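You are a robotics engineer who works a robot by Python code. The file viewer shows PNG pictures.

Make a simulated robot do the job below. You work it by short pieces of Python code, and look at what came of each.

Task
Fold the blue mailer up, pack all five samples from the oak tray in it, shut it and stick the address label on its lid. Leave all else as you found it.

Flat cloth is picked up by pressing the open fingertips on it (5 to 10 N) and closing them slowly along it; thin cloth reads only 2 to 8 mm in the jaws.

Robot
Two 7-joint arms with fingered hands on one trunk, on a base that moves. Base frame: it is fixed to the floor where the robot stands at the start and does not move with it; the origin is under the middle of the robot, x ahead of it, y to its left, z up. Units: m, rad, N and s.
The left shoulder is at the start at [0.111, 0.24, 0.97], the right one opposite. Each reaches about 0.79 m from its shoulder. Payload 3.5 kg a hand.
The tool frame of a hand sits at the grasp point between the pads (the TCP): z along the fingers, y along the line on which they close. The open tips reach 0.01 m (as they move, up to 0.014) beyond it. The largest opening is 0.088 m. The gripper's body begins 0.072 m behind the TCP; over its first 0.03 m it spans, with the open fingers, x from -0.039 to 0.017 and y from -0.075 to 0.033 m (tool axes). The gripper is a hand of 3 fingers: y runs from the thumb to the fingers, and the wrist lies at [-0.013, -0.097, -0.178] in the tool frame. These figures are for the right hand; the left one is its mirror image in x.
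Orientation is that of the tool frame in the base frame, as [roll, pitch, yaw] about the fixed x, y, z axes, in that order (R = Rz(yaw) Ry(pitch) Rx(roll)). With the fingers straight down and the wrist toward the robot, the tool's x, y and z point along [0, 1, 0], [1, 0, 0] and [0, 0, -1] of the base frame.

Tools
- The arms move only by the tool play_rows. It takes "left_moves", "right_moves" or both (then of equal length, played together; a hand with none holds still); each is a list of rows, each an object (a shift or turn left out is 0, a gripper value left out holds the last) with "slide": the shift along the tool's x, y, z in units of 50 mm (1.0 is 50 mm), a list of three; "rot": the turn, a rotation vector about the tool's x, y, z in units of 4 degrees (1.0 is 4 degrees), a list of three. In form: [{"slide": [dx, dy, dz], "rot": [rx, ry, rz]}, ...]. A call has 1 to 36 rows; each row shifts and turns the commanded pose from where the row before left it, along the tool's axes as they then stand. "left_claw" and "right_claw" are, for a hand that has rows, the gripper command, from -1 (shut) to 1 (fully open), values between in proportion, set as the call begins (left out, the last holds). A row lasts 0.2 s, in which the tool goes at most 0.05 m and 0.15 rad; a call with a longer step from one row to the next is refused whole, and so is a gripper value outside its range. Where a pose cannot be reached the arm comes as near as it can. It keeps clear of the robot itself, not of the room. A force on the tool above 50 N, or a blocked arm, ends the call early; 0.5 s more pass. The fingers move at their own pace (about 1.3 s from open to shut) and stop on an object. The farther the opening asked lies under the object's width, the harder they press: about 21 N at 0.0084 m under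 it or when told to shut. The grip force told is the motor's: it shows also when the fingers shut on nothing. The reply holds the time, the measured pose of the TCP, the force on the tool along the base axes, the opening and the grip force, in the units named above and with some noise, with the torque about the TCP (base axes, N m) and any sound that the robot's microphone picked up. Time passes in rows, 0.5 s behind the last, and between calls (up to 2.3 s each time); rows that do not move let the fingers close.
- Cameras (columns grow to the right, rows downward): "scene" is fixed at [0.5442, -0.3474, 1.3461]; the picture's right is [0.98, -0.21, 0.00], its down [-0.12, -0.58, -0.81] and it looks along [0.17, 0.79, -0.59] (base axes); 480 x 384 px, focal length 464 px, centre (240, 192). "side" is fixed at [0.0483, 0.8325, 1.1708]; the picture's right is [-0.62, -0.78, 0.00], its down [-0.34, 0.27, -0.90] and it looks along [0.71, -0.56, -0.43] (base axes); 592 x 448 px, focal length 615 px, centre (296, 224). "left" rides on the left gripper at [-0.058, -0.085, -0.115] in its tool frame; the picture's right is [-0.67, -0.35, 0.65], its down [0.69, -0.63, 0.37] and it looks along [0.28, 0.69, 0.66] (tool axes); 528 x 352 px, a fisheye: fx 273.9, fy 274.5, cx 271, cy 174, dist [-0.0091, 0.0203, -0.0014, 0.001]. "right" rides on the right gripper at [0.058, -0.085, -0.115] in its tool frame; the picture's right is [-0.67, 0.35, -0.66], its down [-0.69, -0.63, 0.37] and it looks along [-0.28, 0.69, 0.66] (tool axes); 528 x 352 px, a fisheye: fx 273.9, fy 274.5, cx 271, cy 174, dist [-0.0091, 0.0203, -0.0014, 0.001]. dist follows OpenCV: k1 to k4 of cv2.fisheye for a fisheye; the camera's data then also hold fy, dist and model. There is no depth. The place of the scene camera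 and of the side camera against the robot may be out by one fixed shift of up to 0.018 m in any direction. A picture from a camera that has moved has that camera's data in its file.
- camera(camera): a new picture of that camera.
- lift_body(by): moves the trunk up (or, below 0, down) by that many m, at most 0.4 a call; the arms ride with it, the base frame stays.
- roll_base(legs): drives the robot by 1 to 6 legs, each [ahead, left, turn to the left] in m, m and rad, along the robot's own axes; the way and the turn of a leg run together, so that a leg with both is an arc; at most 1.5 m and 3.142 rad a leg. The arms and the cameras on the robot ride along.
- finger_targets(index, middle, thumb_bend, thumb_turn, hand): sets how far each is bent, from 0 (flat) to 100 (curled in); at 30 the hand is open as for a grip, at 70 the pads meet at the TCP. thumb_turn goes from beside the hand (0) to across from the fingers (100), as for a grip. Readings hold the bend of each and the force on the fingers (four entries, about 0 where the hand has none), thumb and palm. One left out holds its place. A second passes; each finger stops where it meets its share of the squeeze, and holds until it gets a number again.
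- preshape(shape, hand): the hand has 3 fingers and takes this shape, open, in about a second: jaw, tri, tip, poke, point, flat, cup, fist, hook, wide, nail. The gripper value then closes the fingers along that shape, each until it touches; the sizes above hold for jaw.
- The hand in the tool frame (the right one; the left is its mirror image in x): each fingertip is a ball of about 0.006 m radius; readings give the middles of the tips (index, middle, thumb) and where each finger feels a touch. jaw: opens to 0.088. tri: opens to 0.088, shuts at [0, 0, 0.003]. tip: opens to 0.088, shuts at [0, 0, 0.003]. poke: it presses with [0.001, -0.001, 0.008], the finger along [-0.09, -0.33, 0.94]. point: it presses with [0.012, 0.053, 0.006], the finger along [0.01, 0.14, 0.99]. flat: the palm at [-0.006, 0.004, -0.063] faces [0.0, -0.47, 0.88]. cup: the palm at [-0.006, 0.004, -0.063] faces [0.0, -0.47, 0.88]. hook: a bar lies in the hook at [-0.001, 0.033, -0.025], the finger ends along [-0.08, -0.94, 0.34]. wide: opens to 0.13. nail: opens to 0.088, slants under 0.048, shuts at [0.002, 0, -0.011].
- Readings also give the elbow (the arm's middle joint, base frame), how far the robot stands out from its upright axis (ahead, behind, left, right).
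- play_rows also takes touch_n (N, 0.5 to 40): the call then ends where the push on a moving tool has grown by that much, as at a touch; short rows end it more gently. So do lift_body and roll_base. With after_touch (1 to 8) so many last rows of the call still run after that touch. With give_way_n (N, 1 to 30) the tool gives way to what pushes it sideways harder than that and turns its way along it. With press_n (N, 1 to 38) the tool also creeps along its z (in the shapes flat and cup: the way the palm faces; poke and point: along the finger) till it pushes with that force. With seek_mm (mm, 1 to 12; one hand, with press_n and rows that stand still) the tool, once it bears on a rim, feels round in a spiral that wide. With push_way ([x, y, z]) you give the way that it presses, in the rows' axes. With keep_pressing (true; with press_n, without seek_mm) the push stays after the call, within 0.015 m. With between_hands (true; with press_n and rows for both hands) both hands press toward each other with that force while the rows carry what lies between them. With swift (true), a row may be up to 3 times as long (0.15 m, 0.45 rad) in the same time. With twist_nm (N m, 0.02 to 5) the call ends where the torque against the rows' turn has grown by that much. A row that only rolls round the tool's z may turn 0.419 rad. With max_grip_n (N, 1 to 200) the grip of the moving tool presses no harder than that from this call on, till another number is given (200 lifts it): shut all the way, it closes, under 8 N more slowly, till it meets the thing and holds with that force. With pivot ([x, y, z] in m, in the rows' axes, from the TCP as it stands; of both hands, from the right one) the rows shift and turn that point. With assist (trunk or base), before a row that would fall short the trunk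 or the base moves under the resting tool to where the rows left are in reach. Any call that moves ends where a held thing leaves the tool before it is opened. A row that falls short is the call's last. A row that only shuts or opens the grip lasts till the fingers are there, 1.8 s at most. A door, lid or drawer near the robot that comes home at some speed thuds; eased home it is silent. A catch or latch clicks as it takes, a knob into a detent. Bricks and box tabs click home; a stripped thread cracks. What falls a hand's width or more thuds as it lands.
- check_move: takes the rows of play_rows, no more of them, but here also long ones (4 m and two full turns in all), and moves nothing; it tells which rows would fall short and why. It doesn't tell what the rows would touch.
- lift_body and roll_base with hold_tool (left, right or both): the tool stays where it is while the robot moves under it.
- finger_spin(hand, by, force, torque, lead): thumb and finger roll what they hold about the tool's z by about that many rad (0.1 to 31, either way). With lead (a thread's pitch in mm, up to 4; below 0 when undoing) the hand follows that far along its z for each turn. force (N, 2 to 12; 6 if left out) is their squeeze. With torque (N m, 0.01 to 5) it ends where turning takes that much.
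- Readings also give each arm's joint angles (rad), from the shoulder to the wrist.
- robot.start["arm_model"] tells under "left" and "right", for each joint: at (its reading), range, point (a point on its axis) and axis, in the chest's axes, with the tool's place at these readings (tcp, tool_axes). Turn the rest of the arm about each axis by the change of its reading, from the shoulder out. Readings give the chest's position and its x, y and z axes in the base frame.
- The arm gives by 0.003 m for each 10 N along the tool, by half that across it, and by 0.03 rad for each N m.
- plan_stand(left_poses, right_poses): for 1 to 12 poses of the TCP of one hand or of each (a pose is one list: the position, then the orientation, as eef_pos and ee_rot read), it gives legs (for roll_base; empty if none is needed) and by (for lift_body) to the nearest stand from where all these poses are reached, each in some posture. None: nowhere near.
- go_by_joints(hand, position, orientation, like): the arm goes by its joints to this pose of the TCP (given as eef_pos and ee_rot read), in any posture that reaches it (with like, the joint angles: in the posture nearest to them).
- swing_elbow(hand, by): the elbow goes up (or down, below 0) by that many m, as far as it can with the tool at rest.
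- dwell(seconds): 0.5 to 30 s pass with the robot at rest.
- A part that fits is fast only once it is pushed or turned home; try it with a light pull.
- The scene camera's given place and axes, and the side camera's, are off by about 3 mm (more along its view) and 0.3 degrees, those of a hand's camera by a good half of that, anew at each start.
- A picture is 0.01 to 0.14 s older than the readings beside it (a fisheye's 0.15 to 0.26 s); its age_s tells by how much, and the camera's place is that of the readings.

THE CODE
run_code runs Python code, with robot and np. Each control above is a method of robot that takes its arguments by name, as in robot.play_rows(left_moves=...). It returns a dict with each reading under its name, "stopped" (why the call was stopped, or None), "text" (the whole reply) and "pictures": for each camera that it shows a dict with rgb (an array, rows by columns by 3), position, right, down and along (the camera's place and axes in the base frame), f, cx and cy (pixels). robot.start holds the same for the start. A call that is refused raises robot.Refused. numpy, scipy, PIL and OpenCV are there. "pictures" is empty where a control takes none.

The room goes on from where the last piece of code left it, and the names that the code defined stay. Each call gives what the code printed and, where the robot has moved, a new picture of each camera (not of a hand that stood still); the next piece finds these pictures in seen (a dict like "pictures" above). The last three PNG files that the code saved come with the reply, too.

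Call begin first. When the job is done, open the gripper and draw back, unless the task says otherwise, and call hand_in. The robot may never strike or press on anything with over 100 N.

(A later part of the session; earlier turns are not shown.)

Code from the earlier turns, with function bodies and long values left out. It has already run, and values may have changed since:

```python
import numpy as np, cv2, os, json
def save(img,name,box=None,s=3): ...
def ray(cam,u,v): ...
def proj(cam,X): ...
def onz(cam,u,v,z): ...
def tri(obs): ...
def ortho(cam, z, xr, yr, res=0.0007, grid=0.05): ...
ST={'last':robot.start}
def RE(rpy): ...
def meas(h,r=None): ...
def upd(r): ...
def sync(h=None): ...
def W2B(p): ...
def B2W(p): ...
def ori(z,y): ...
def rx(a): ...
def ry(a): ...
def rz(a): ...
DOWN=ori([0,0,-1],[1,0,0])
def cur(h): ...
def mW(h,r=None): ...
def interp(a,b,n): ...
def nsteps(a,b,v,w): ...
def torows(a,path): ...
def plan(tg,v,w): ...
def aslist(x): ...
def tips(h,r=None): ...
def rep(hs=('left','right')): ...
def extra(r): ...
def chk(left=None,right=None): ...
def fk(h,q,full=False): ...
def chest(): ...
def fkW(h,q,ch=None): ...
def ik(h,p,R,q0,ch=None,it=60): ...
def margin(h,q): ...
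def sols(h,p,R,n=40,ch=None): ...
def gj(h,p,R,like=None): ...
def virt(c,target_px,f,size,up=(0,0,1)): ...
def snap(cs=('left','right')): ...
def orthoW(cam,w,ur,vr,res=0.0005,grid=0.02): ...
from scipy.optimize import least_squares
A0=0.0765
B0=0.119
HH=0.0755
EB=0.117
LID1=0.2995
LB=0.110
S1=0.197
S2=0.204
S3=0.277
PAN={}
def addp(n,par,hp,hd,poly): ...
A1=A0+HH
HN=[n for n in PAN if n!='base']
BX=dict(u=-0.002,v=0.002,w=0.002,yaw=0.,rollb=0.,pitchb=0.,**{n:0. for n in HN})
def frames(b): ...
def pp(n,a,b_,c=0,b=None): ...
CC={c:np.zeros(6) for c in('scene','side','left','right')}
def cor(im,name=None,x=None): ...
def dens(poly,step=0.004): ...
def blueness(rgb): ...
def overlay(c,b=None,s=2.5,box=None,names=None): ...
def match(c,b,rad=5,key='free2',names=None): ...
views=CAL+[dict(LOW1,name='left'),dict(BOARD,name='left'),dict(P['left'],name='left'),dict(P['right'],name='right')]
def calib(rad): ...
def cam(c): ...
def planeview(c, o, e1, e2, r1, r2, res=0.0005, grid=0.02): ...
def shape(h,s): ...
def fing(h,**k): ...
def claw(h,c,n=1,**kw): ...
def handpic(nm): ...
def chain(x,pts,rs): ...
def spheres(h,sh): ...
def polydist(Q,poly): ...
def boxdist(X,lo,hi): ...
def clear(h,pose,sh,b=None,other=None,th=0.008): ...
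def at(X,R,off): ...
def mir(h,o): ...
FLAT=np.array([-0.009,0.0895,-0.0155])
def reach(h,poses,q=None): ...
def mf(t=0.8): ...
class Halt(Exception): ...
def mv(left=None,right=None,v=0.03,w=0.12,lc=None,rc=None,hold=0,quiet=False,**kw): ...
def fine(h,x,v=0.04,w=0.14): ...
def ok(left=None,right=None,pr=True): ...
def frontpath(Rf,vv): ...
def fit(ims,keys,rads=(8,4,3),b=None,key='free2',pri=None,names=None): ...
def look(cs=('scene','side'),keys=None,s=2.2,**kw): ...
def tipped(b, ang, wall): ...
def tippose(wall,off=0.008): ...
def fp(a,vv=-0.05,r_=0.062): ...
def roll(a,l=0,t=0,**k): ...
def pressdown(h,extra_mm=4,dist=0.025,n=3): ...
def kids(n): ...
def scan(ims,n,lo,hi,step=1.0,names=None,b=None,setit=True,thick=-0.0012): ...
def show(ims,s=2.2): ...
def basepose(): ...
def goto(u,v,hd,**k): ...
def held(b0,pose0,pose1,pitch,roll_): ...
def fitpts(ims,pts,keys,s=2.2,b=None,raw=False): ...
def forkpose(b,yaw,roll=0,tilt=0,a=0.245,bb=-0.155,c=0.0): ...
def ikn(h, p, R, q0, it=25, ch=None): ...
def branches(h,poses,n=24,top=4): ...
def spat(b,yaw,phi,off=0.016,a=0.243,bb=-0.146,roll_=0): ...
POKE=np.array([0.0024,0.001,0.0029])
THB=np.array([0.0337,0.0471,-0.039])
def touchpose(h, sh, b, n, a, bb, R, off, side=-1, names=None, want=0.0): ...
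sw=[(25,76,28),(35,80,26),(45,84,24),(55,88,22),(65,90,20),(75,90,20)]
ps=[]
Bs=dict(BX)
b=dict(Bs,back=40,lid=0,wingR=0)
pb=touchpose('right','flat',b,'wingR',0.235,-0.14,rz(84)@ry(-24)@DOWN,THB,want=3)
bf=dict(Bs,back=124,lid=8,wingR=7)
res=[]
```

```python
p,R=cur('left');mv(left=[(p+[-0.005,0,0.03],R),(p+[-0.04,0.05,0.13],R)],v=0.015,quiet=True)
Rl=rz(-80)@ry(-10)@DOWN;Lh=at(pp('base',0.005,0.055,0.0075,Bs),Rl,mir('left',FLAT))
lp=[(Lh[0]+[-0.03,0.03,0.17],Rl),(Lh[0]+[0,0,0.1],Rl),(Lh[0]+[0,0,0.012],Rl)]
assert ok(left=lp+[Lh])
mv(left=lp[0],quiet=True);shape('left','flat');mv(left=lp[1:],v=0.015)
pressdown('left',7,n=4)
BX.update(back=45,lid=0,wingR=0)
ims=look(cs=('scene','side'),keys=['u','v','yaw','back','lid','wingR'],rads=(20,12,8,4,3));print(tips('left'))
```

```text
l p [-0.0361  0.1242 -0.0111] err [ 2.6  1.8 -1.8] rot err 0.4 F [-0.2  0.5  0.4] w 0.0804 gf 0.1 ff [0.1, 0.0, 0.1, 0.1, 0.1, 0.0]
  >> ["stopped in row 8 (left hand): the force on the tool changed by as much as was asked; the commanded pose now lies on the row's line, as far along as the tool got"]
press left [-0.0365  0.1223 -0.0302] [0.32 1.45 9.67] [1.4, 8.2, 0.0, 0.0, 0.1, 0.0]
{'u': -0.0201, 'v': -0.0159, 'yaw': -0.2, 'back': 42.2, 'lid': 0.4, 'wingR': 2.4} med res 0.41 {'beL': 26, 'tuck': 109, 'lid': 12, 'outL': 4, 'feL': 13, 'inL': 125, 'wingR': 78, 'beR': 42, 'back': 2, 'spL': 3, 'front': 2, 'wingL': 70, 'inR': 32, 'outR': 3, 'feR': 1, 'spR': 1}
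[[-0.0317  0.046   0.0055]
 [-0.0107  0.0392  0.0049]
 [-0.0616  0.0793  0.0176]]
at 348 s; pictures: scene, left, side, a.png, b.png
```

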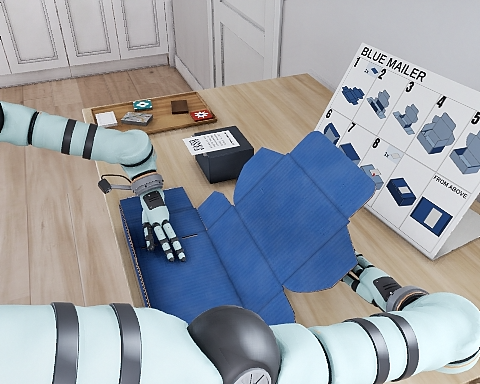

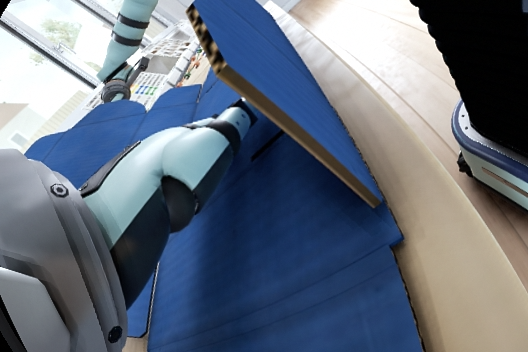

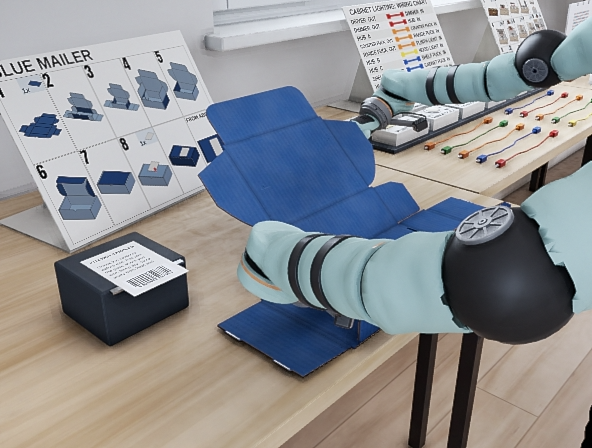

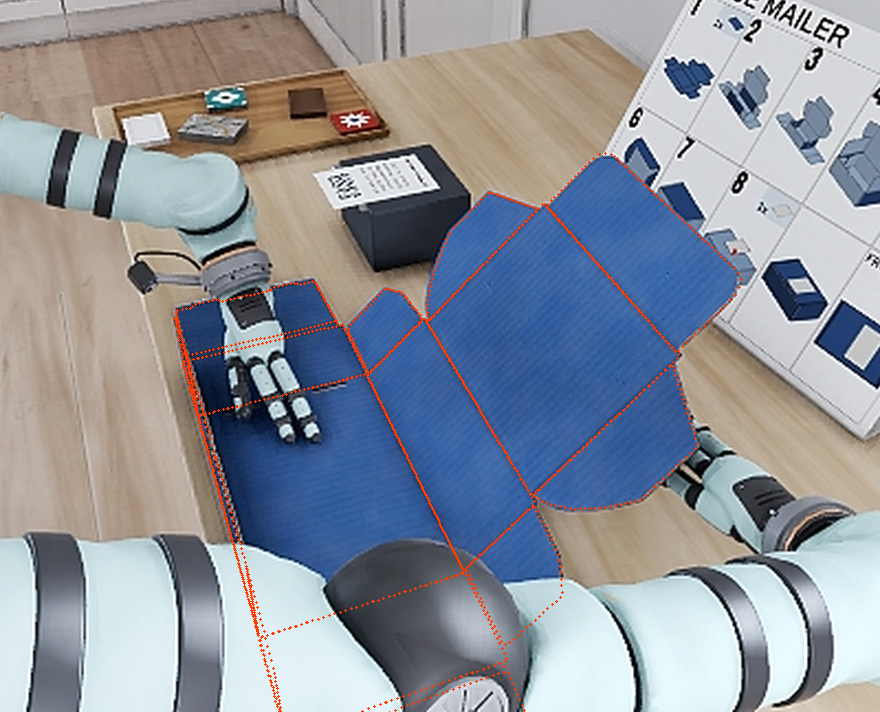

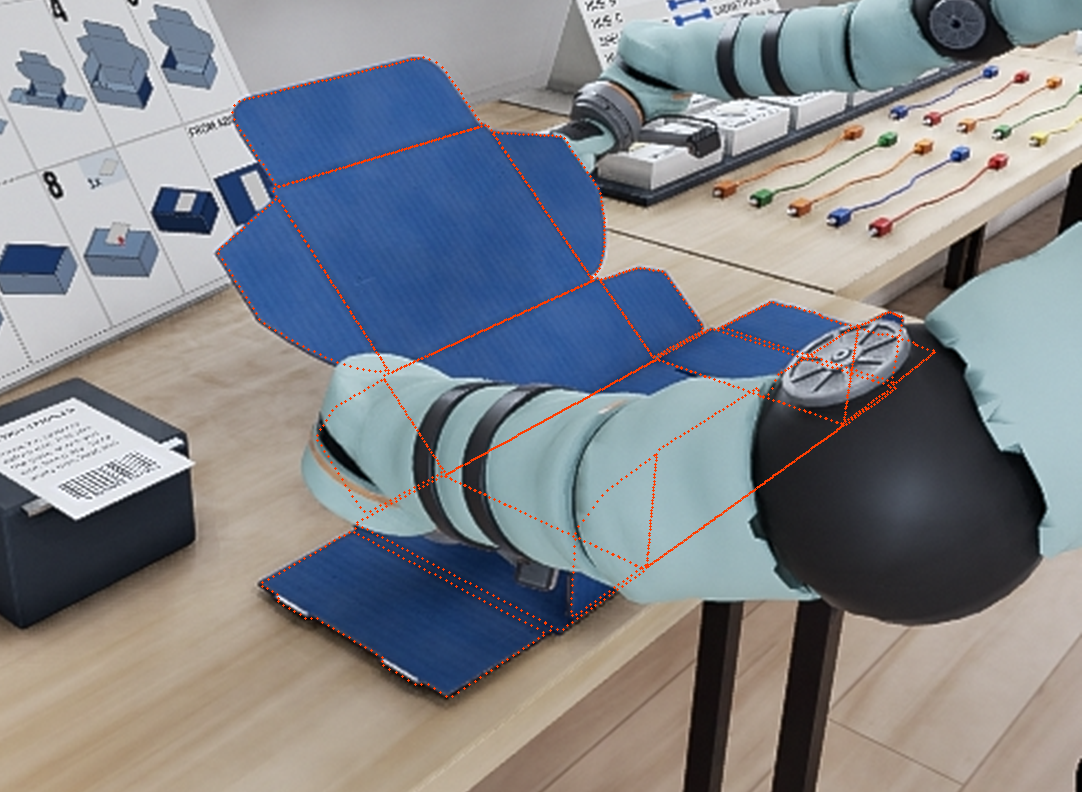

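```python
Bs=dict(BX)
sw=[(45,84,24,0),(60,88,22,3),(75,90,20,6),(90,92,18,6),(100,94,15,6),(110,95,12,6),(120,96,10,6)]
ps=[]
for th,y,ph_,l in sw:
    b=dict(Bs,back=th,lid=l,wingR=l+1);po=touchpose('right','flat',b,'wingR',0.235,-0.14,rz(y)@ry(-ph_)@DOWN,THB);ps.append(po)
    print(th,po[0],clear('right',po,'flat',b,th=0.02,other=(cur('left'),'flat')))
assert ok(right=ps)
for po in ps:
    mv(right=po,v=0.006,w=0.04,quiet=True);print(mf(0.5),ST['last']['right_finger forces'])
BX.update(back=120,lid=6)
ims=look(cs=('scene','side'),keys=['u','v','yaw','back','lid'],rads=(12,8,4,3));scan(ims,'back',105,135,setit=False)
```

```text
45 [ 0.2039 -0.1872  0.054 ] {'wingR': ('thumb', -0.2)}
60 [ 0.1692 -0.1871  0.0849] {'wingR': ('thumb', -0.2)}
75 [ 0.1264 -0.188   0.1035] {'wingR': ('thumb', -0.3)}
90 [ 0.0863 -0.1884  0.1088] {'lid': ('index', 17.4), 'wingR': ('thumb', -0.3)}
100 [ 0.0601 -0.1898  0.1075] {'lid': ('index', 13.1), 'wingR': ('thumb', -0.3)}
110 [ 0.0344 -0.1916  0.1015] {'lid': ('index', 8.5), 'wingR': ('thumb', -0.3)}
120 [ 0.0105 -0.1925  0.0905] {'lid': ('index', 3.4), 'wingR': ('thumb', -0.2)}
{'left': array([ 0.76,  0.06, 11.8 ]), 'right': array([ 0.24,  0.07, -0.12])} [0.0, 0.1, 0.0, 0.0, 0.1, 0.0]
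{'left': array([ 1.35, -0.48, 12.66]), 'right': array([ 0.23,  0.1 , -0.34])} [0.0, 0.0, 0.0, 0.0, 0.9, 0.0]
{'left': array([ 1.23, -0.91, 12.22]), 'right': array([ 0.96,  0.35, -0.7 ])} [0.0, 0.0, 0.0, 0.0, 1.2, 0.0]
{'left': array([ 1.06, -0.29, 11.95]), 'right': array([ 0.74, -0.1 ,  0.22])} [0.1, 0.0, 0.0, 0.1, 1.1, 0.0]
{'left': array([ 0.73, -0.56, 12.27]), 'right': array([ 1.13, -0.28,  0.17])} [0.0, 0.1, 0.0, 0.1, 0.9, 0.0]
{'left': array([ 1.28, -0.33, 12.47]), 'right': array([ 0.77, -0.2 ,  0.72])} [0.1, 0.0, 0.0, 0.0, 1.1, 0.0]
{'left': array([ 1.06, -0.45, 12.16]), 'right': array([1.07, 0.51, 1.11])} [0.1, 0.0, 0.0, 0.0, 1.0, 0.0]
{'u': -0.0189, 'v': -0.0167, 'yaw': 0.2, 'back': 125.9, 'lid': 0.7} med res 0.45 {'beL': 7, 'tuck': 63, 'outL': 8, 'inL': 97, 'back': 1, 'spL': 3, 'wingL': 36, 'inR': 27, 'lid': 3, 'feR': 1, 'wingR': 29, 'beR': 5}
back best 126.0 per view [('scene', 126.0, 3413, 688), ('side', 126.0, 3020, 360)]
at 365 s; pictures: scene, right, side, a.png, b.png
```

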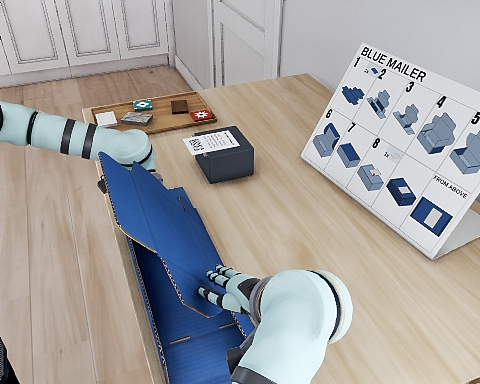

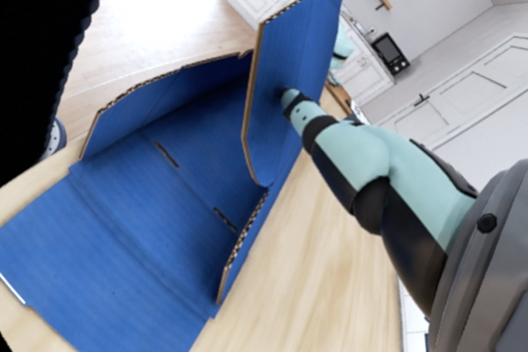

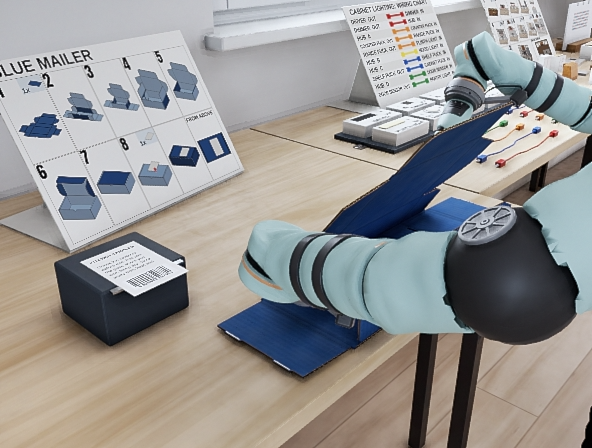

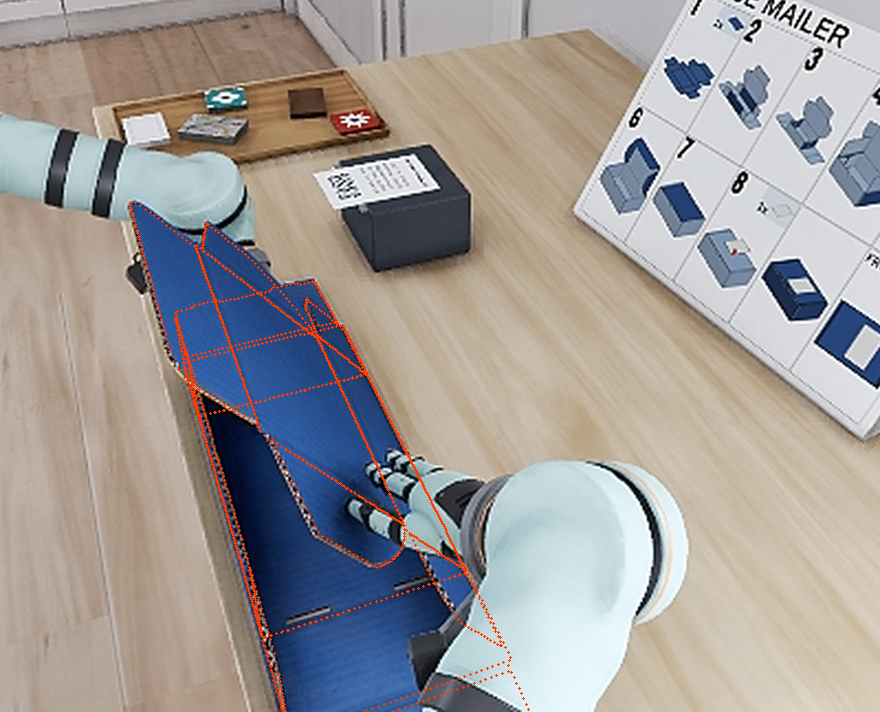

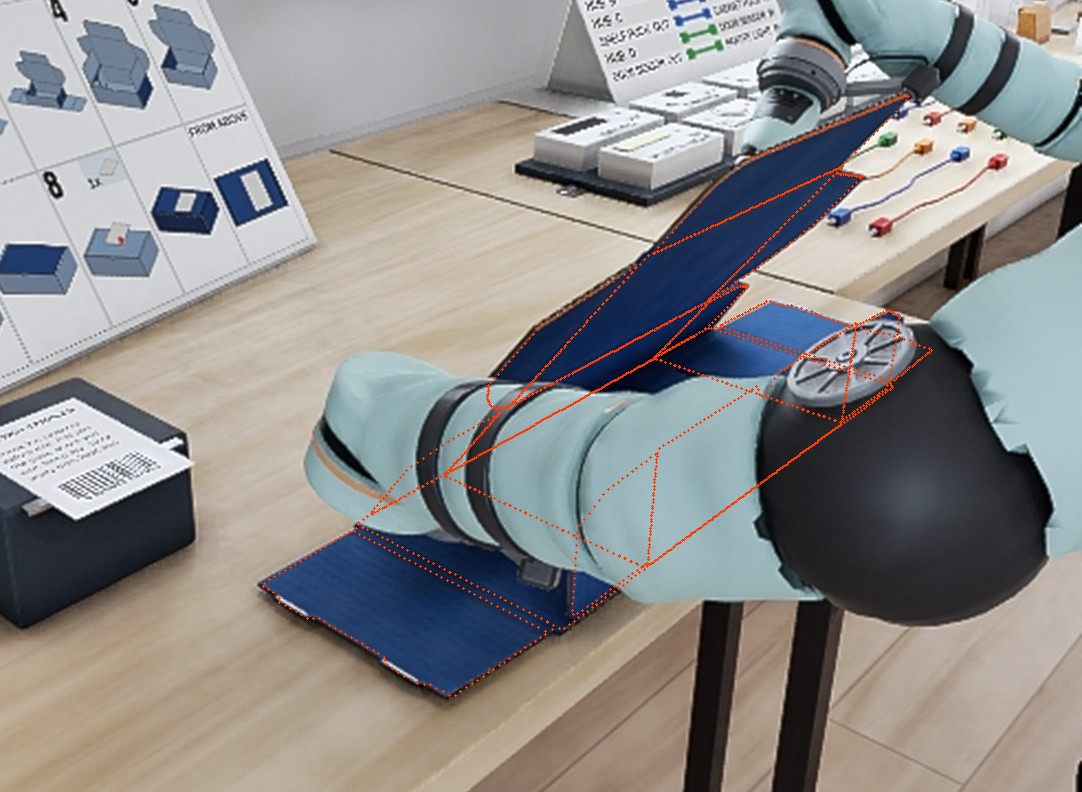

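```python
mv(right=ps[-2:1:-1],v=0.008,w=0.05,quiet=True)
p,R=cur('right');mv(right=[(p+[0,-0.09,0],R),(p+[-0.12,-0.16,0.03],rz(-25)@R)],v=0.02,quiet=True)
BX.update(back=92,lid=0,wingR=0)
ims=look(cs=('scene','side'),keys=['u','v','yaw','back','lid','wingR'],rads=(12,8,4,3));scan(ims,'back',75,110,setit=False);scan(ims,'front',75,110)
```

```text
{'u': -0.0206, 'v': -0.0152, 'yaw': -0.2, 'back': 87.3, 'lid': -0.3, 'wingR': 1.3} med res 0.37 {'beL': 9, 'tuck': 149, 'lid': 7, 'outL': 4, 'outR': 2, 'feL': 13, 'inL': 121, 'wingR': 91, 'beR': 52, 'spL': 3, 'front': 2, 'wingL': 75, 'inR': 33, 'spR': 1}
back best 87.0 per view [('scene', 88.0, 5276, 633), ('side', 87.0, 5364, 552)]
front best 92.0 per view [('scene', 86.0, 2756, 229), ('side', 93.0, 830, 202)]
at 372 s; pictures: scene, right, left, side, a.png, b.png
```

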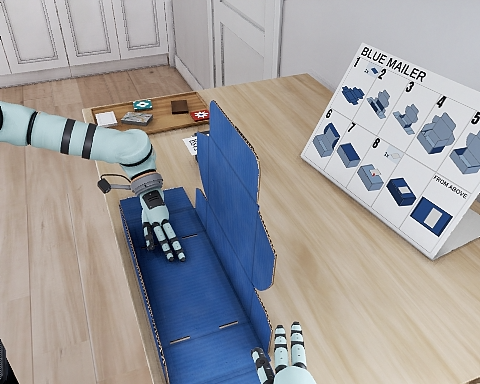

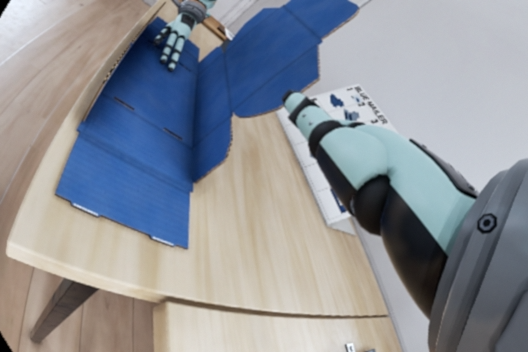

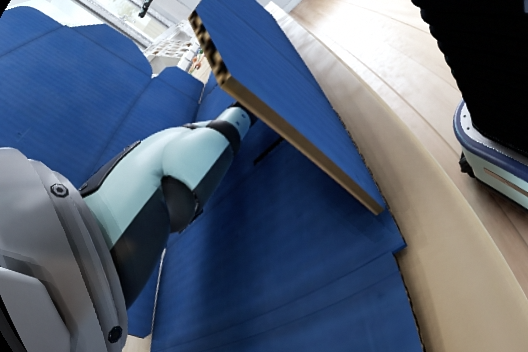

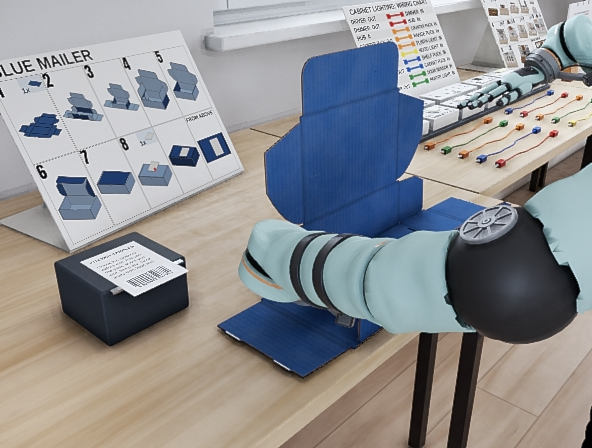

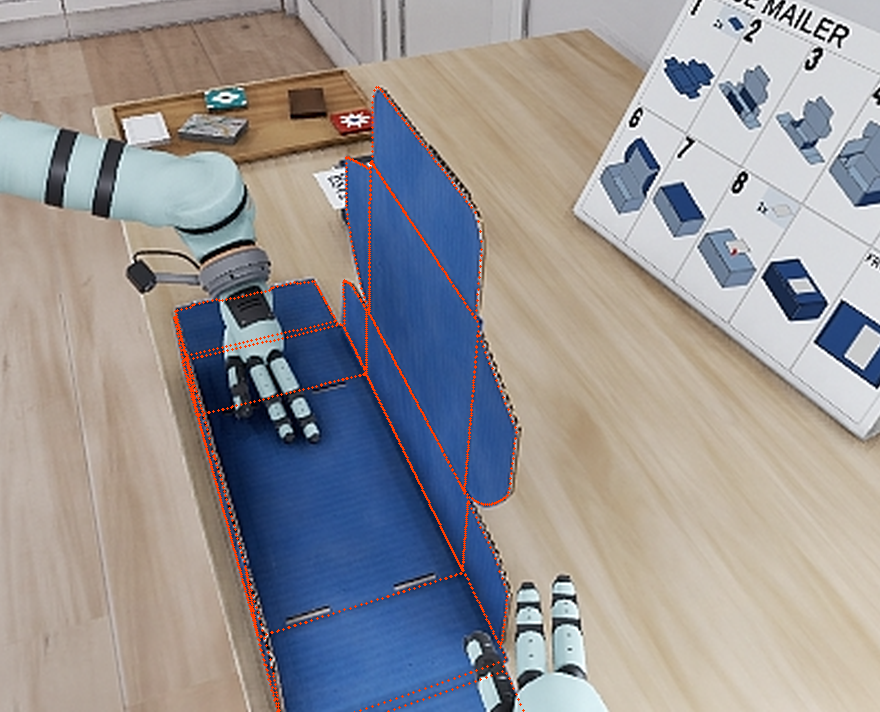

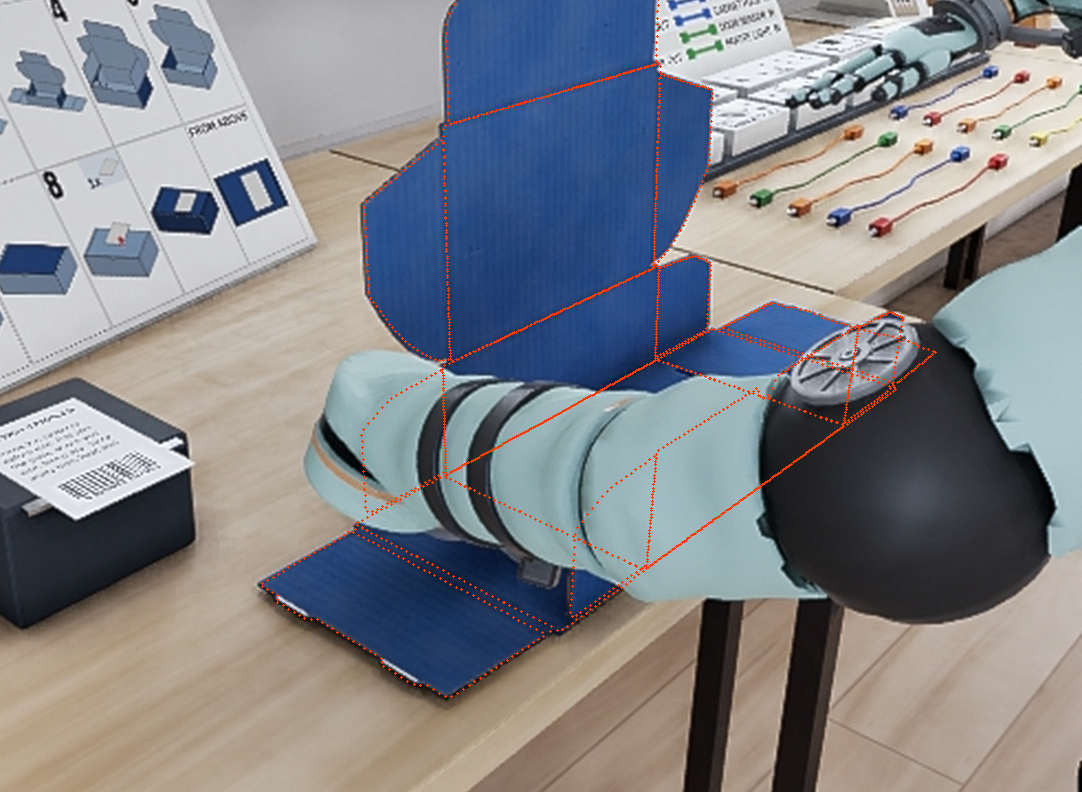

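```python
BX['front']=89;Bs=dict(BX)
shape('right','point');PT=np.array([0.0111,0.0532,0.0001])
def earpath(h,n,angs,yaws,ph_=30,r_=0.052,ht=0.034,b0=None):
    s=1 if h=='left' else -1;b0=b0 or BX;sa=-1 if n[0]=='f' else 1;out=[]
    for a,y in zip(angs,yaws):
        b=dict(b0,**{n:a});R=rz(b0['yaw']-s*y)@ry(-ph_)@DOWN
        po=touchpose(h,'point',b,n,sa*(A0+ht),s*(EB+r_),R,mir(h,PT),want=0.5);out.append(po)
        cl=clear(h,po,'point',b,th=0.008);print(n,a,po[0],cl)
    return out
ANG=[-12,0,20,40,60,80,100,112,122]
pf=earpath('right','feR',ANG,[45,45,50,58,66,74,82,86,90])
pb=earpath('right','beR',ANG,[100,100,100,100,98,95,92,90,88],b0=dict(Bs,feR=88))
up=lambda po,dz,du=0,dv=0:(po[0]+[du,dv,dz],po[1])
print(ok(right=[up(pf[0],0.12,0,-0.05),pf[0]]+pf))
reach('right',[pf[0],pf[-1],pb[0],pb[-1]])
```

```text
feR -12 [-0.142  -0.2214  0.0092] {'feR': ('index', 0.0)}
feR 0 [-0.1313 -0.2242  0.0093] {'feR': ('index', 0.1)}
feR 20 [-0.1095 -0.2259  0.0097] {'feR': ('index', 0.1)}
feR 40 [-0.0863 -0.2219  0.01  ] {'feR': ('index', 0.2)}
feR 60 [-0.0661 -0.2116  0.0102] {'feR': ('index', 0.2)}
feR 80 [-0.0507 -0.1964  0.0104] {'feR': ('index', 0.2)}
feR 100 [-0.0412 -0.1782  0.0104] {'feR': ('index', 0.2)}
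feR 112 [-0.0393 -0.1669  0.0104] {'feR': ('index', 0.2)}
feR 122 [-0.0389 -0.1575  0.0103] {'feR': ('index', 0.2)}
beR -12 [ 0.0961 -0.225   0.0085] {'beR': ('index', -0.3)}
beR 0 [ 0.0835 -0.2282  0.0091] {'beR': ('index', 0.1)}
beR 20 [ 0.0653 -0.2277  0.0099] {'beR': ('index', 0.2)}
beR 40 [ 0.0483 -0.221   0.0107] {'beR': ('index', 0.2)}
beR 60 [ 0.0331 -0.2095  0.0114] {'beR': ('index', 0.2)}
beR 80 [ 0.0221 -0.1943  0.0118] {'beR': ('index', 0.2)}
beR 100 [ 0.017  -0.177   0.0119] {'beR': ('index', 0.2)}
beR 112 [ 0.0168 -0.1665  0.0119] {'beR': ('index', 0.2)}
beR 122 [ 0.0181 -0.1581  0.0117] {'beR': ('index', 0.1)}
['right hand would fall short: row 5, 6, 8, 9, 10, 11, 23, 24 (row 5: joint 1, 4 at its end (1 is at the shoulder); short by 0.011 m and 0.017 rad; another posture of the arm reaches the last pose; with assist the robot looks for a place from which the rows are in reach)']
False
    [-0.55 -0.31  0.17  2.3   1.34 -1.15 -0.97] e 0.0000 elbow [-0.54 -0.31  0.14]
    [ 0.17  0.26  0.11  1.76  1.85 -1.61 -0.78] e 0.0000 elbow [-0.3  -0.41  0.09]
    [ 0.66  0.52  0.13  0.92  2.22 -1.94 -1.04] e 0.0000 elbow [-0.14 -0.41  0.16]
    [ 0.31  0.34  0.1   1.57  1.88 -1.55 -0.83] e 0.0000 elbow [-0.25 -0.41  0.1 ]
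at 373 s; pictures: scene, left, side
```

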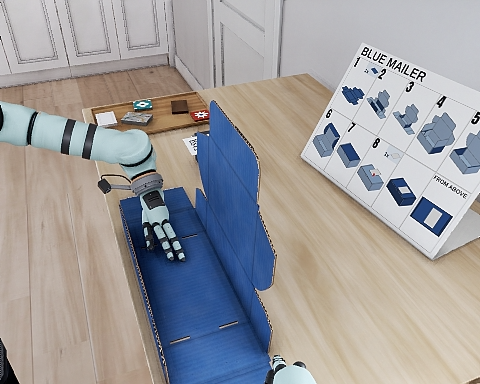

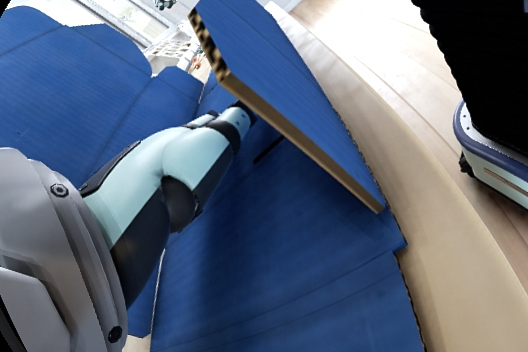

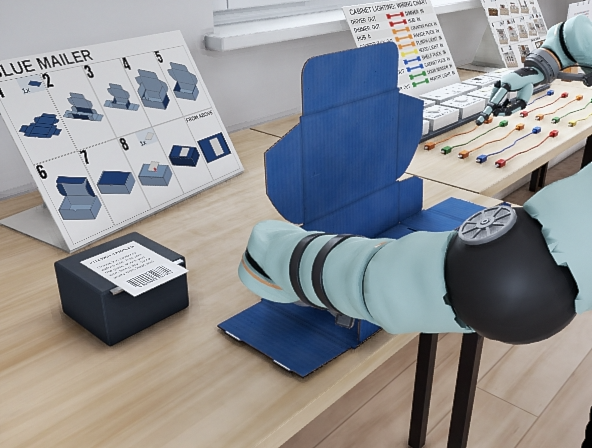

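```python
import io,contextlib
def q_(f,*a,**k):
    with contextlib.redirect_stdout(io.StringIO()): return f(*a,**k)
pf=q_(earpath,'right','feR',ANG,[75,75,75,76,78,80,84,87,90])
p,R=cur('right');print(p)
app=[(np.array([-0.06,-0.3,0.1]),pf[0][1]),up(pf[0],0.07,0,-0.06),up(pf[0],0.0,0,-0.04),pf[0]]
for a,b in zip([cur('right')]+app,app):
    print([clear('right',po,'point') for po in interp(a,b,3)])
assert ok(right=app+pf)
mv(right=app,v=0.015,quiet=True)
for a,po in zip(ANG[1:],pf[1:]):
    mv(right=po,v=0.005,w=0.04,quiet=True);print(a,mf(0.5)['right'],ST['last']['right_finger forces'])
BX['feR']=120
ims=[cam(c) for c in('scene','side','right','left')];scan(ims,'feR',95,140);show([ims[0],ims[2]])
```

```text
[ 0.0064 -0.348   0.1335]
[{}, {}, {}]
[{}, {}, {}]
[{}, {}, {}]
[{}, {}, {}]
0 [-0.42 -0.05 -0.12] [0.0, 0.0, 0.0, 0.0, 0.1, 0.0]
20 [-1.03 -0.18 -0.56] [1.2, 0.0, 0.0, 0.0, 0.0, 0.1]
40 [-0.91 -0.24 -0.3 ] [1.3, 0.0, 0.1, 0.1, 0.0, 0.0]
60 [-0.69 -0.63 -0.12] [1.0, 0.0, 0.0, 0.1, 0.0, 0.0]
80 [ 0.07 -0.47  0.29] [0.6, 0.0, 0.0, 0.0, 0.0, 0.0]
100 [-0.09 -1.09 -0.05] [0.9, 0.0, 0.1, 0.1, 0.0, 0.0]
112 [ 0.47 -0.74  0.2 ] [0.8, 0.0, 0.0, 0.1, 0.0, 0.0]
122 [ 0.22 -0.78  0.38] [0.9, 0.0, 0.0, 0.0, 0.0, 0.0]
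feR best 121.0 per view [('scene', 121.0, 381, 98), ('side', 121.0, 167, 54), ('right', 118.0, 229, 135), ('left', 140.0, 239, 140)]
at 391 s; pictures: scene, right, side, a.png, b.png
```

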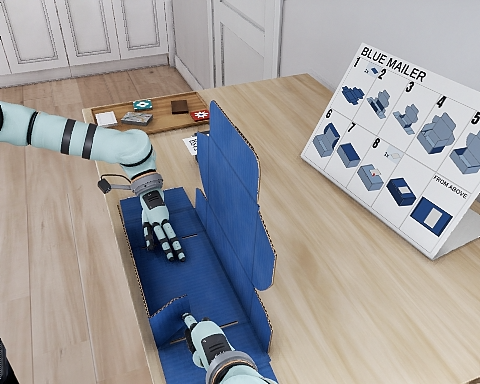

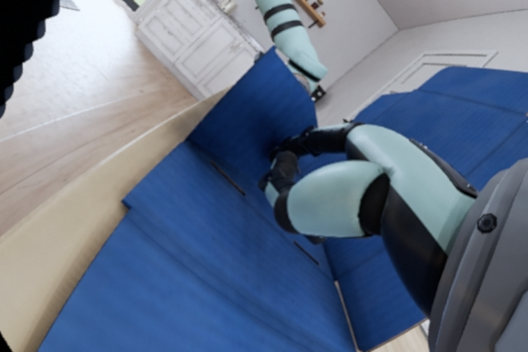

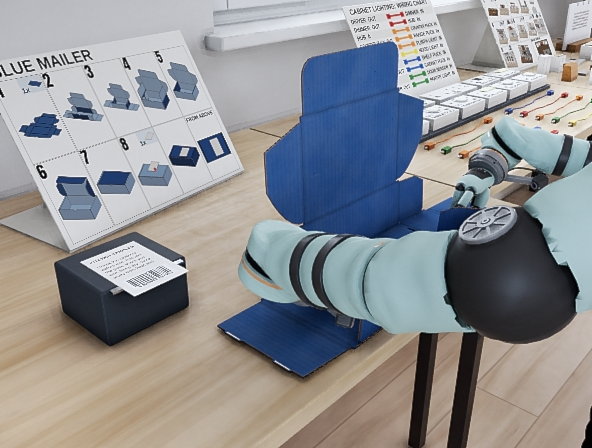

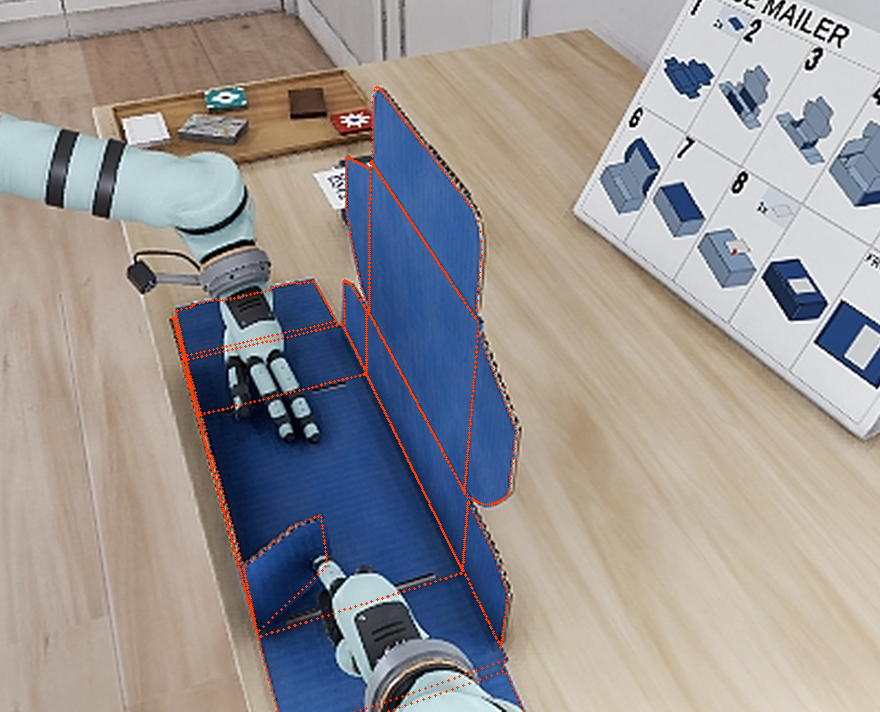

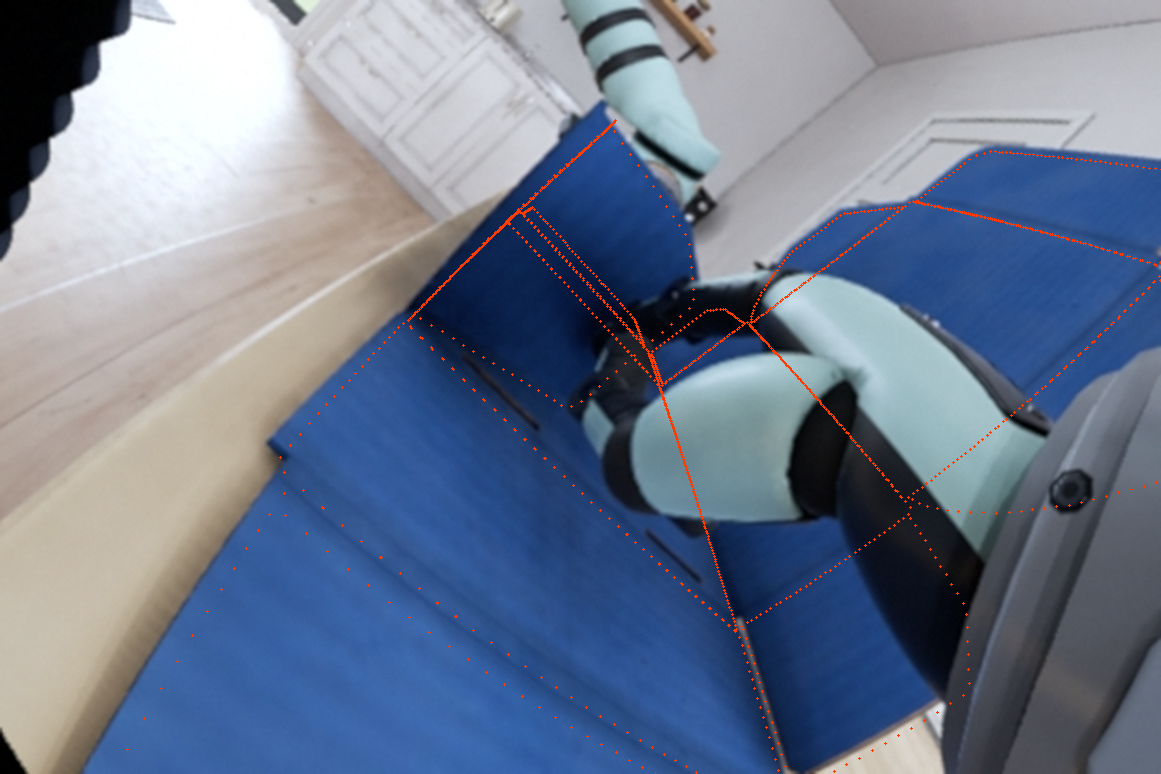

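```python
p,R=cur('right');mv(right=[(p+[0.008,-0.04,0],R),(p+[0.02,-0.13,0.01],R)],v=0.008,quiet=True)
ims=[cam(c) for c in('scene','side','right')];scan(ims,'feR',65,110);scan(ims,'front',75,100,names=['front'])
pb=q_(earpath,'right','beR',ANG,[100,100,100,100,98,95,92,90,88])
app=[up(pb[0],0.02,0,-0.05),pb[0]]
for a,b in zip([cur('right')]+app,app):
    print([clear('right',po,'point') for po in interp(a,b,5)])
assert ok(right=app+pb)
mv(right=app,v=0.012,quiet=True)
for a,po in zip(ANG[1:],pb[1:]):
    mv(right=po,v=0.005,w=0.04,quiet=True);print(a,mf(0.5)['right'],ST['last']['right_finger forces'])
ims=[cam(c) for c in('scene','side','right')];scan(ims,'back',75,100,names=['lid','tuck','wingL','wingR']);scan(ims,'beR',95,140)
p,R=cur('right');mv(right=[(p+[-0.008,-0.04,0],R),(p+[-0.02,-0.13,0.03],R)],v=0.008,quiet=True)
ims=[cam(c) for c in('scene','side','right')];scan(ims,'back',75,100,names=['lid','tuck','wingL','wingR']);scan(ims,'beR',65,110);show([ims[0],ims[2]])
```

```text
feR best 83.0 per view [('scene', 84.0, 458, 72), ('side', 75.0, 337, 129), ('right', 96.0, 172, 62)]
front best 89.0 per view [('scene', 89.0, 1769, 32), ('side', 96.0, 248, 49), ('right', 87.0, 1589, 1584)]
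[{}, {}, {}, {}, {}]
[{}, {}, {}, {}, {}]
0 [-0.15  0.32  0.29] [0.0, 0.1, 0.1, 0.0, 0.0, 0.1]
20 [ 1.01  0.   -0.72] [1.2, 0.0, 0.1, 0.0, 0.0, 0.1]
40 [ 1.29 -0.2   0.06] [1.0, 0.0, 0.1, 0.0, 0.0, 0.0]
60 [ 0.43 -1.15 -0.06] [1.0, 0.0, 0.1, 0.0, 0.0, 0.0]
80 [ 0.13 -0.82  0.27] [0.9, 0.1, 0.0, 0.0, 0.1, 0.0]
100 [ 0.72 -0.71 -0.03] [0.8, 0.0, 0.0, 0.0, 0.2, 0.0]
112 [ 0.48 -1.04  0.63] [0.6, 0.1, 0.1, 0.0, 0.0, 0.0]
122 [ 0.06 -0.55 -0.49] [0.9, 0.0, 0.0, 0.0, 0.1, 0.1]
back best 85.0 per view [('scene', 85.0, 4887, 262), ('side', 85.0, 4765, 546), ('right', 87.0, 2627, 83)]
beR best 124.0 per view [('scene', 124.0, 312, 10), ('side', 124.0, 439, 33), ('right', 108.0, 218, 49)]
back best 83.0 per view [('scene', 83.0, 4544, 298), ('side', 83.0, 4775, 475), ('right', 85.0, 3919, 169)]
beR best 82.0 per view [('scene', 82.0, 692, 33), ('side', 83.0, 625, 230), ('right', 107.0, 303, 160)]
at 416 s; pictures: scene, right, side, a.png, b.png
```

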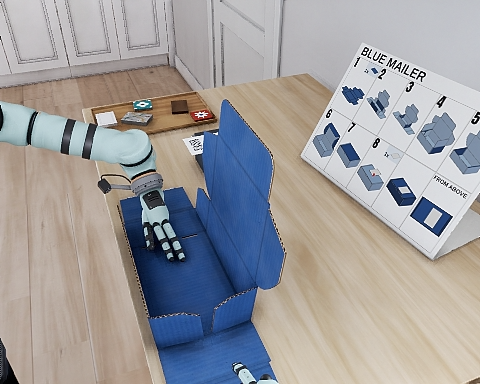

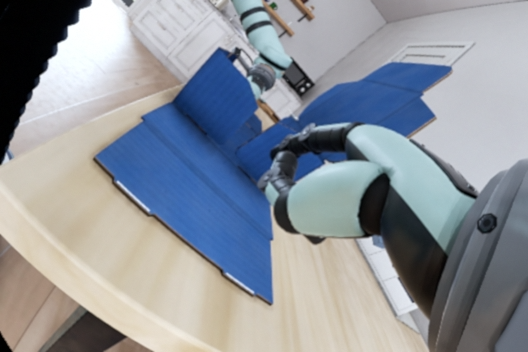

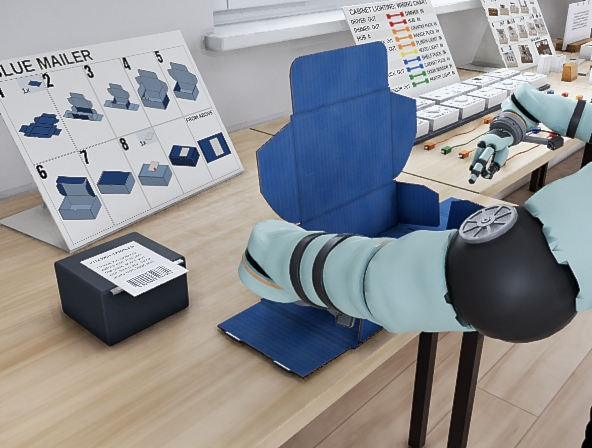

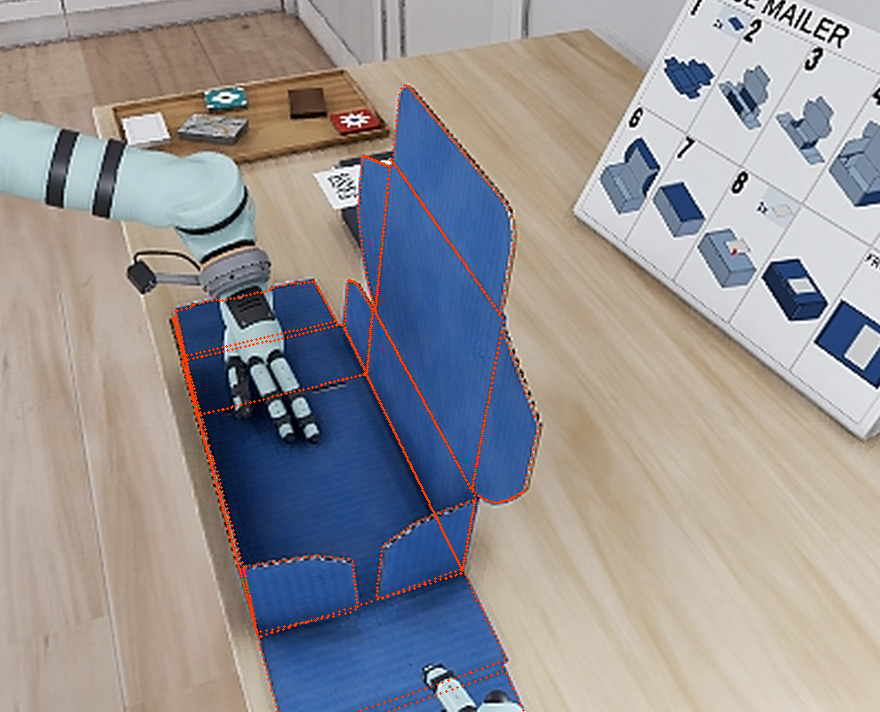

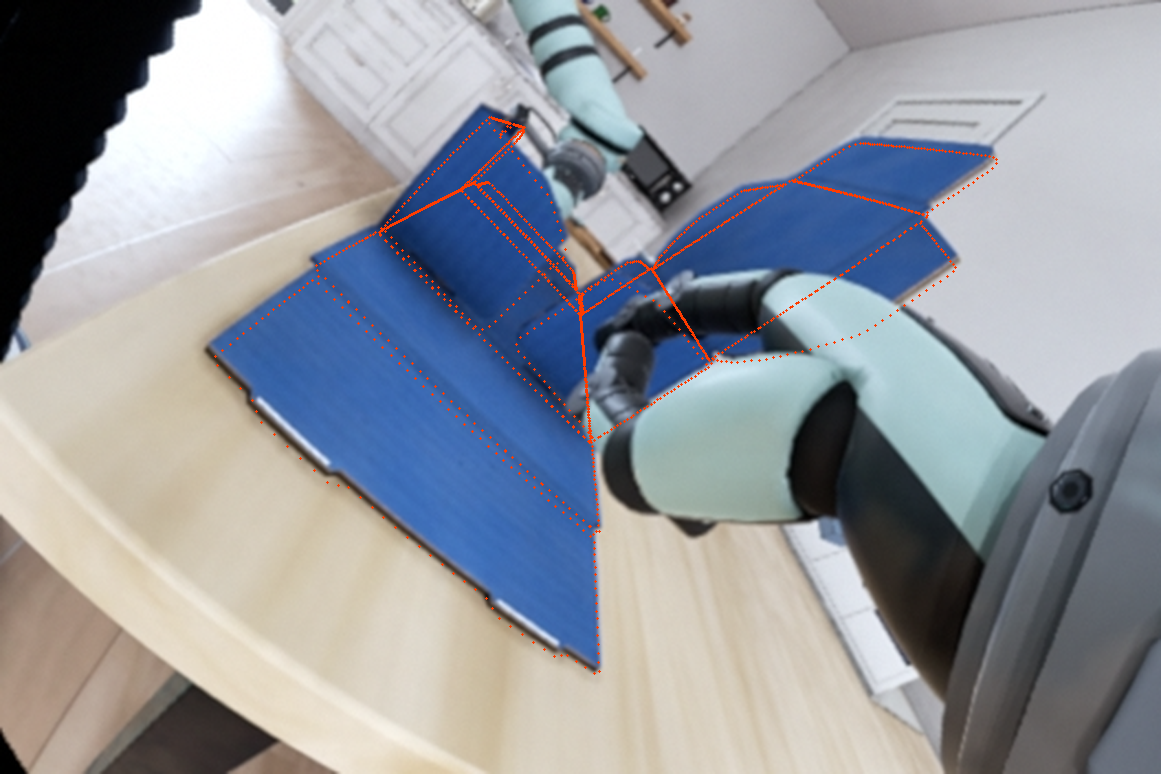

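```python
BNOW=dict(BX);CCold={k:v.copy() for k,v in CC.items()}
B00=dict(u=-0.0003,v=-0.003,w=0.003,yaw=0.3,rollb=0.,pitchb=0.,**{n:0. for n in HN})
cn=list(CC)
def calib2(rad,x0,freew):
    b=dict(B00,u=x0[0],v=x0[1],yaw=x0[2],w=x0[3])
    M=[match(cor(v,x=x0[7+6*cn.index(v['name']):][:6]),b,rad) for v in views]
    G=[(np.array([m[1] for m in mm]),np.array([m[2] for m in mm]),np.array([m[3] for m in mm])) for mm in M]
    def f(x):
        res=[]
        for v,(X,uv,nn) in zip(views,G):
            c=cor(v,x=x[7+6*cn.index(v['name']):][:6]);Y=(X*[1+x[4],1+x[5],1])@rz(x[2]).T+[x[0],x[1],x[3]]
            res.append(((proj(c,W2B(Y))-uv)*nn).sum(1)+x[6])
        res.append([(x[3]-0.003)/(0.002 if freew else 1e-5)])
        for i,c in enumerate(cn): res.append(x[7+6*i:13+6*i]/(np.array([.0018]*3+[.003]*3) if c in('left','right') else np.array([.012]*3+[.005]*3))*4)
        return np.concatenate(res)
    s=least_squares(f,x0,loss='soft_l1',f_scale=0.7,x_scale='jac');print(np.median(np.abs(s.fun)),s.x[:7]);return s.x
x=np.r_[-0.0003,-0.003,0.3,0.003,0,0,0,np.concatenate([CC[c] for c in cn])]
for fw in(True,False):
    for rad in(4,3): x=calib2(rad,x,fw)
    for i,c in enumerate(cn): print(c,x[7+6*i:13+6*i],CCold[c])
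XC=x
```

```text
0.25335361143754886 [-0.0021 -0.0028  0.2875  0.0025  0.0142  0.0115 -0.5166]
0.24798812600962683 [-0.0022 -0.0027  0.2581  0.0025  0.0132  0.0097 -0.4134]
scene [ 0.0037  0.011  -0.0054 -0.0013 -0.0007  0.0013] [ 0.0073  0.0146  0.0032  0.0003 -0.0038  0.0009]
side [ 0.0095  0.005   0.0094 -0.0017 -0.0002 -0.001 ] [ 0.0064  0.0099  0.0182  0.0022  0.0028 -0.0042]
left [-0.0006 -0.0016 -0.0042  0.0007  0.0036 -0.0033] [ 0.0007 -0.0043 -0.0002 -0.0022  0.0046 -0.0058]
right [ 0.0005 -0.0004  0.0002  0.0005 -0.001   0.0015] [-0.0002 -0.0027  0.0048 -0.001  -0.0017  0.0005]
0.2553387192075302 [-0.0021 -0.0027  0.281   0.003   0.015   0.0118 -0.482 ]
0.24390392333787736 [-0.0021 -0.0026  0.2593  0.003   0.0133  0.0097 -0.3967]
scene [ 0.0037  0.0105 -0.0059 -0.0013 -0.0007  0.0012] [ 0.0073  0.0146  0.0032  0.0003 -0.0038  0.0009]
side [ 0.0094  0.0045  0.009  -0.0017 -0.0002 -0.001 ] [ 0.0064  0.0099  0.0182  0.0022  0.0028 -0.0042]
left [-0.001  -0.0017 -0.0046  0.0007  0.0035 -0.0034] [ 0.0007 -0.0043 -0.0002 -0.0022  0.0046 -0.0058]
right [ 0.0009 -0.0004 -0.0002  0.0006 -0.0011  0.0017] [-0.0002 -0.0027  0.0048 -0.001  -0.0017  0.0005]
at 416 s; pictures: none, as the robot has not moved
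```

```python
for i,c in enumerate(cn): CC[c]=XC[7+6*i:13+6*i]
CC['left'][:3]=[-0.0006,-0.0016,-0.004]
SA,SB=1.013,1.01
for n,p in PAN.items():
    for k in('hp','poly','pts'): p[k]=p[k]*[SA,SB,1]
A0*=SA;HH*=SA;A1*=SA;LID1*=SA;B0*=SB;EB*=SB;LB*=SB;S1*=SB;S2*=SB;S3*=SB
print(A0,HH,A1,LID1,B0,EB,LB,S1,S2,S3)
_match=match
def match(c,b,rad=5,key='free2',names=None):
    return [(n,X,uv+0.4*nn,nn) for n,X,uv,nn in _match(c,b,rad,key,names)]
BX['w']=0.002
ims=[cam(c) for c in('scene','side','right')]
fit(ims,['u','v','yaw','back','lid','wingR','wingL'],rads=(6,4,3),names=['inL','inR','outL','outR','tuck','wingL','wingR','lid'])
for n in('front','feR','beR'): scan(ims[:2],n,70,100,thick=0,names=[n])
show([ims[0],ims[2]])
```

```text
0.0774945 0.0764815 0.15397599999999997 0.3033935 0.12018999999999999 0.11817000000000001 0.1111 0.19897 0.20604 0.27977
{'u': -0.0215, 'v': -0.0136, 'yaw': -0.6, 'back': 83.9, 'lid': -1.0, 'wingR': 1.1, 'wingL': 2.6} med res 0.54 {'inR': 73, 'tuck': 194, 'lid': 12, 'outL': 8, 'outR': 6, 'inL': 117, 'wingR': 103, 'wingL': 114}
front best 87.0 per view [('scene', 87.0, 1829, 60), ('side', 97.0, 243, 31)]
feR best 81.0 per view [('scene', 82.0, 466, 113), ('side', 72.0, 337, 87)]
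beR best 81.0 per view [('scene', 82.0, 661, 70), ('side', 78.0, 561, 244)]
at 416 s; pictures: a.png, b.png
```

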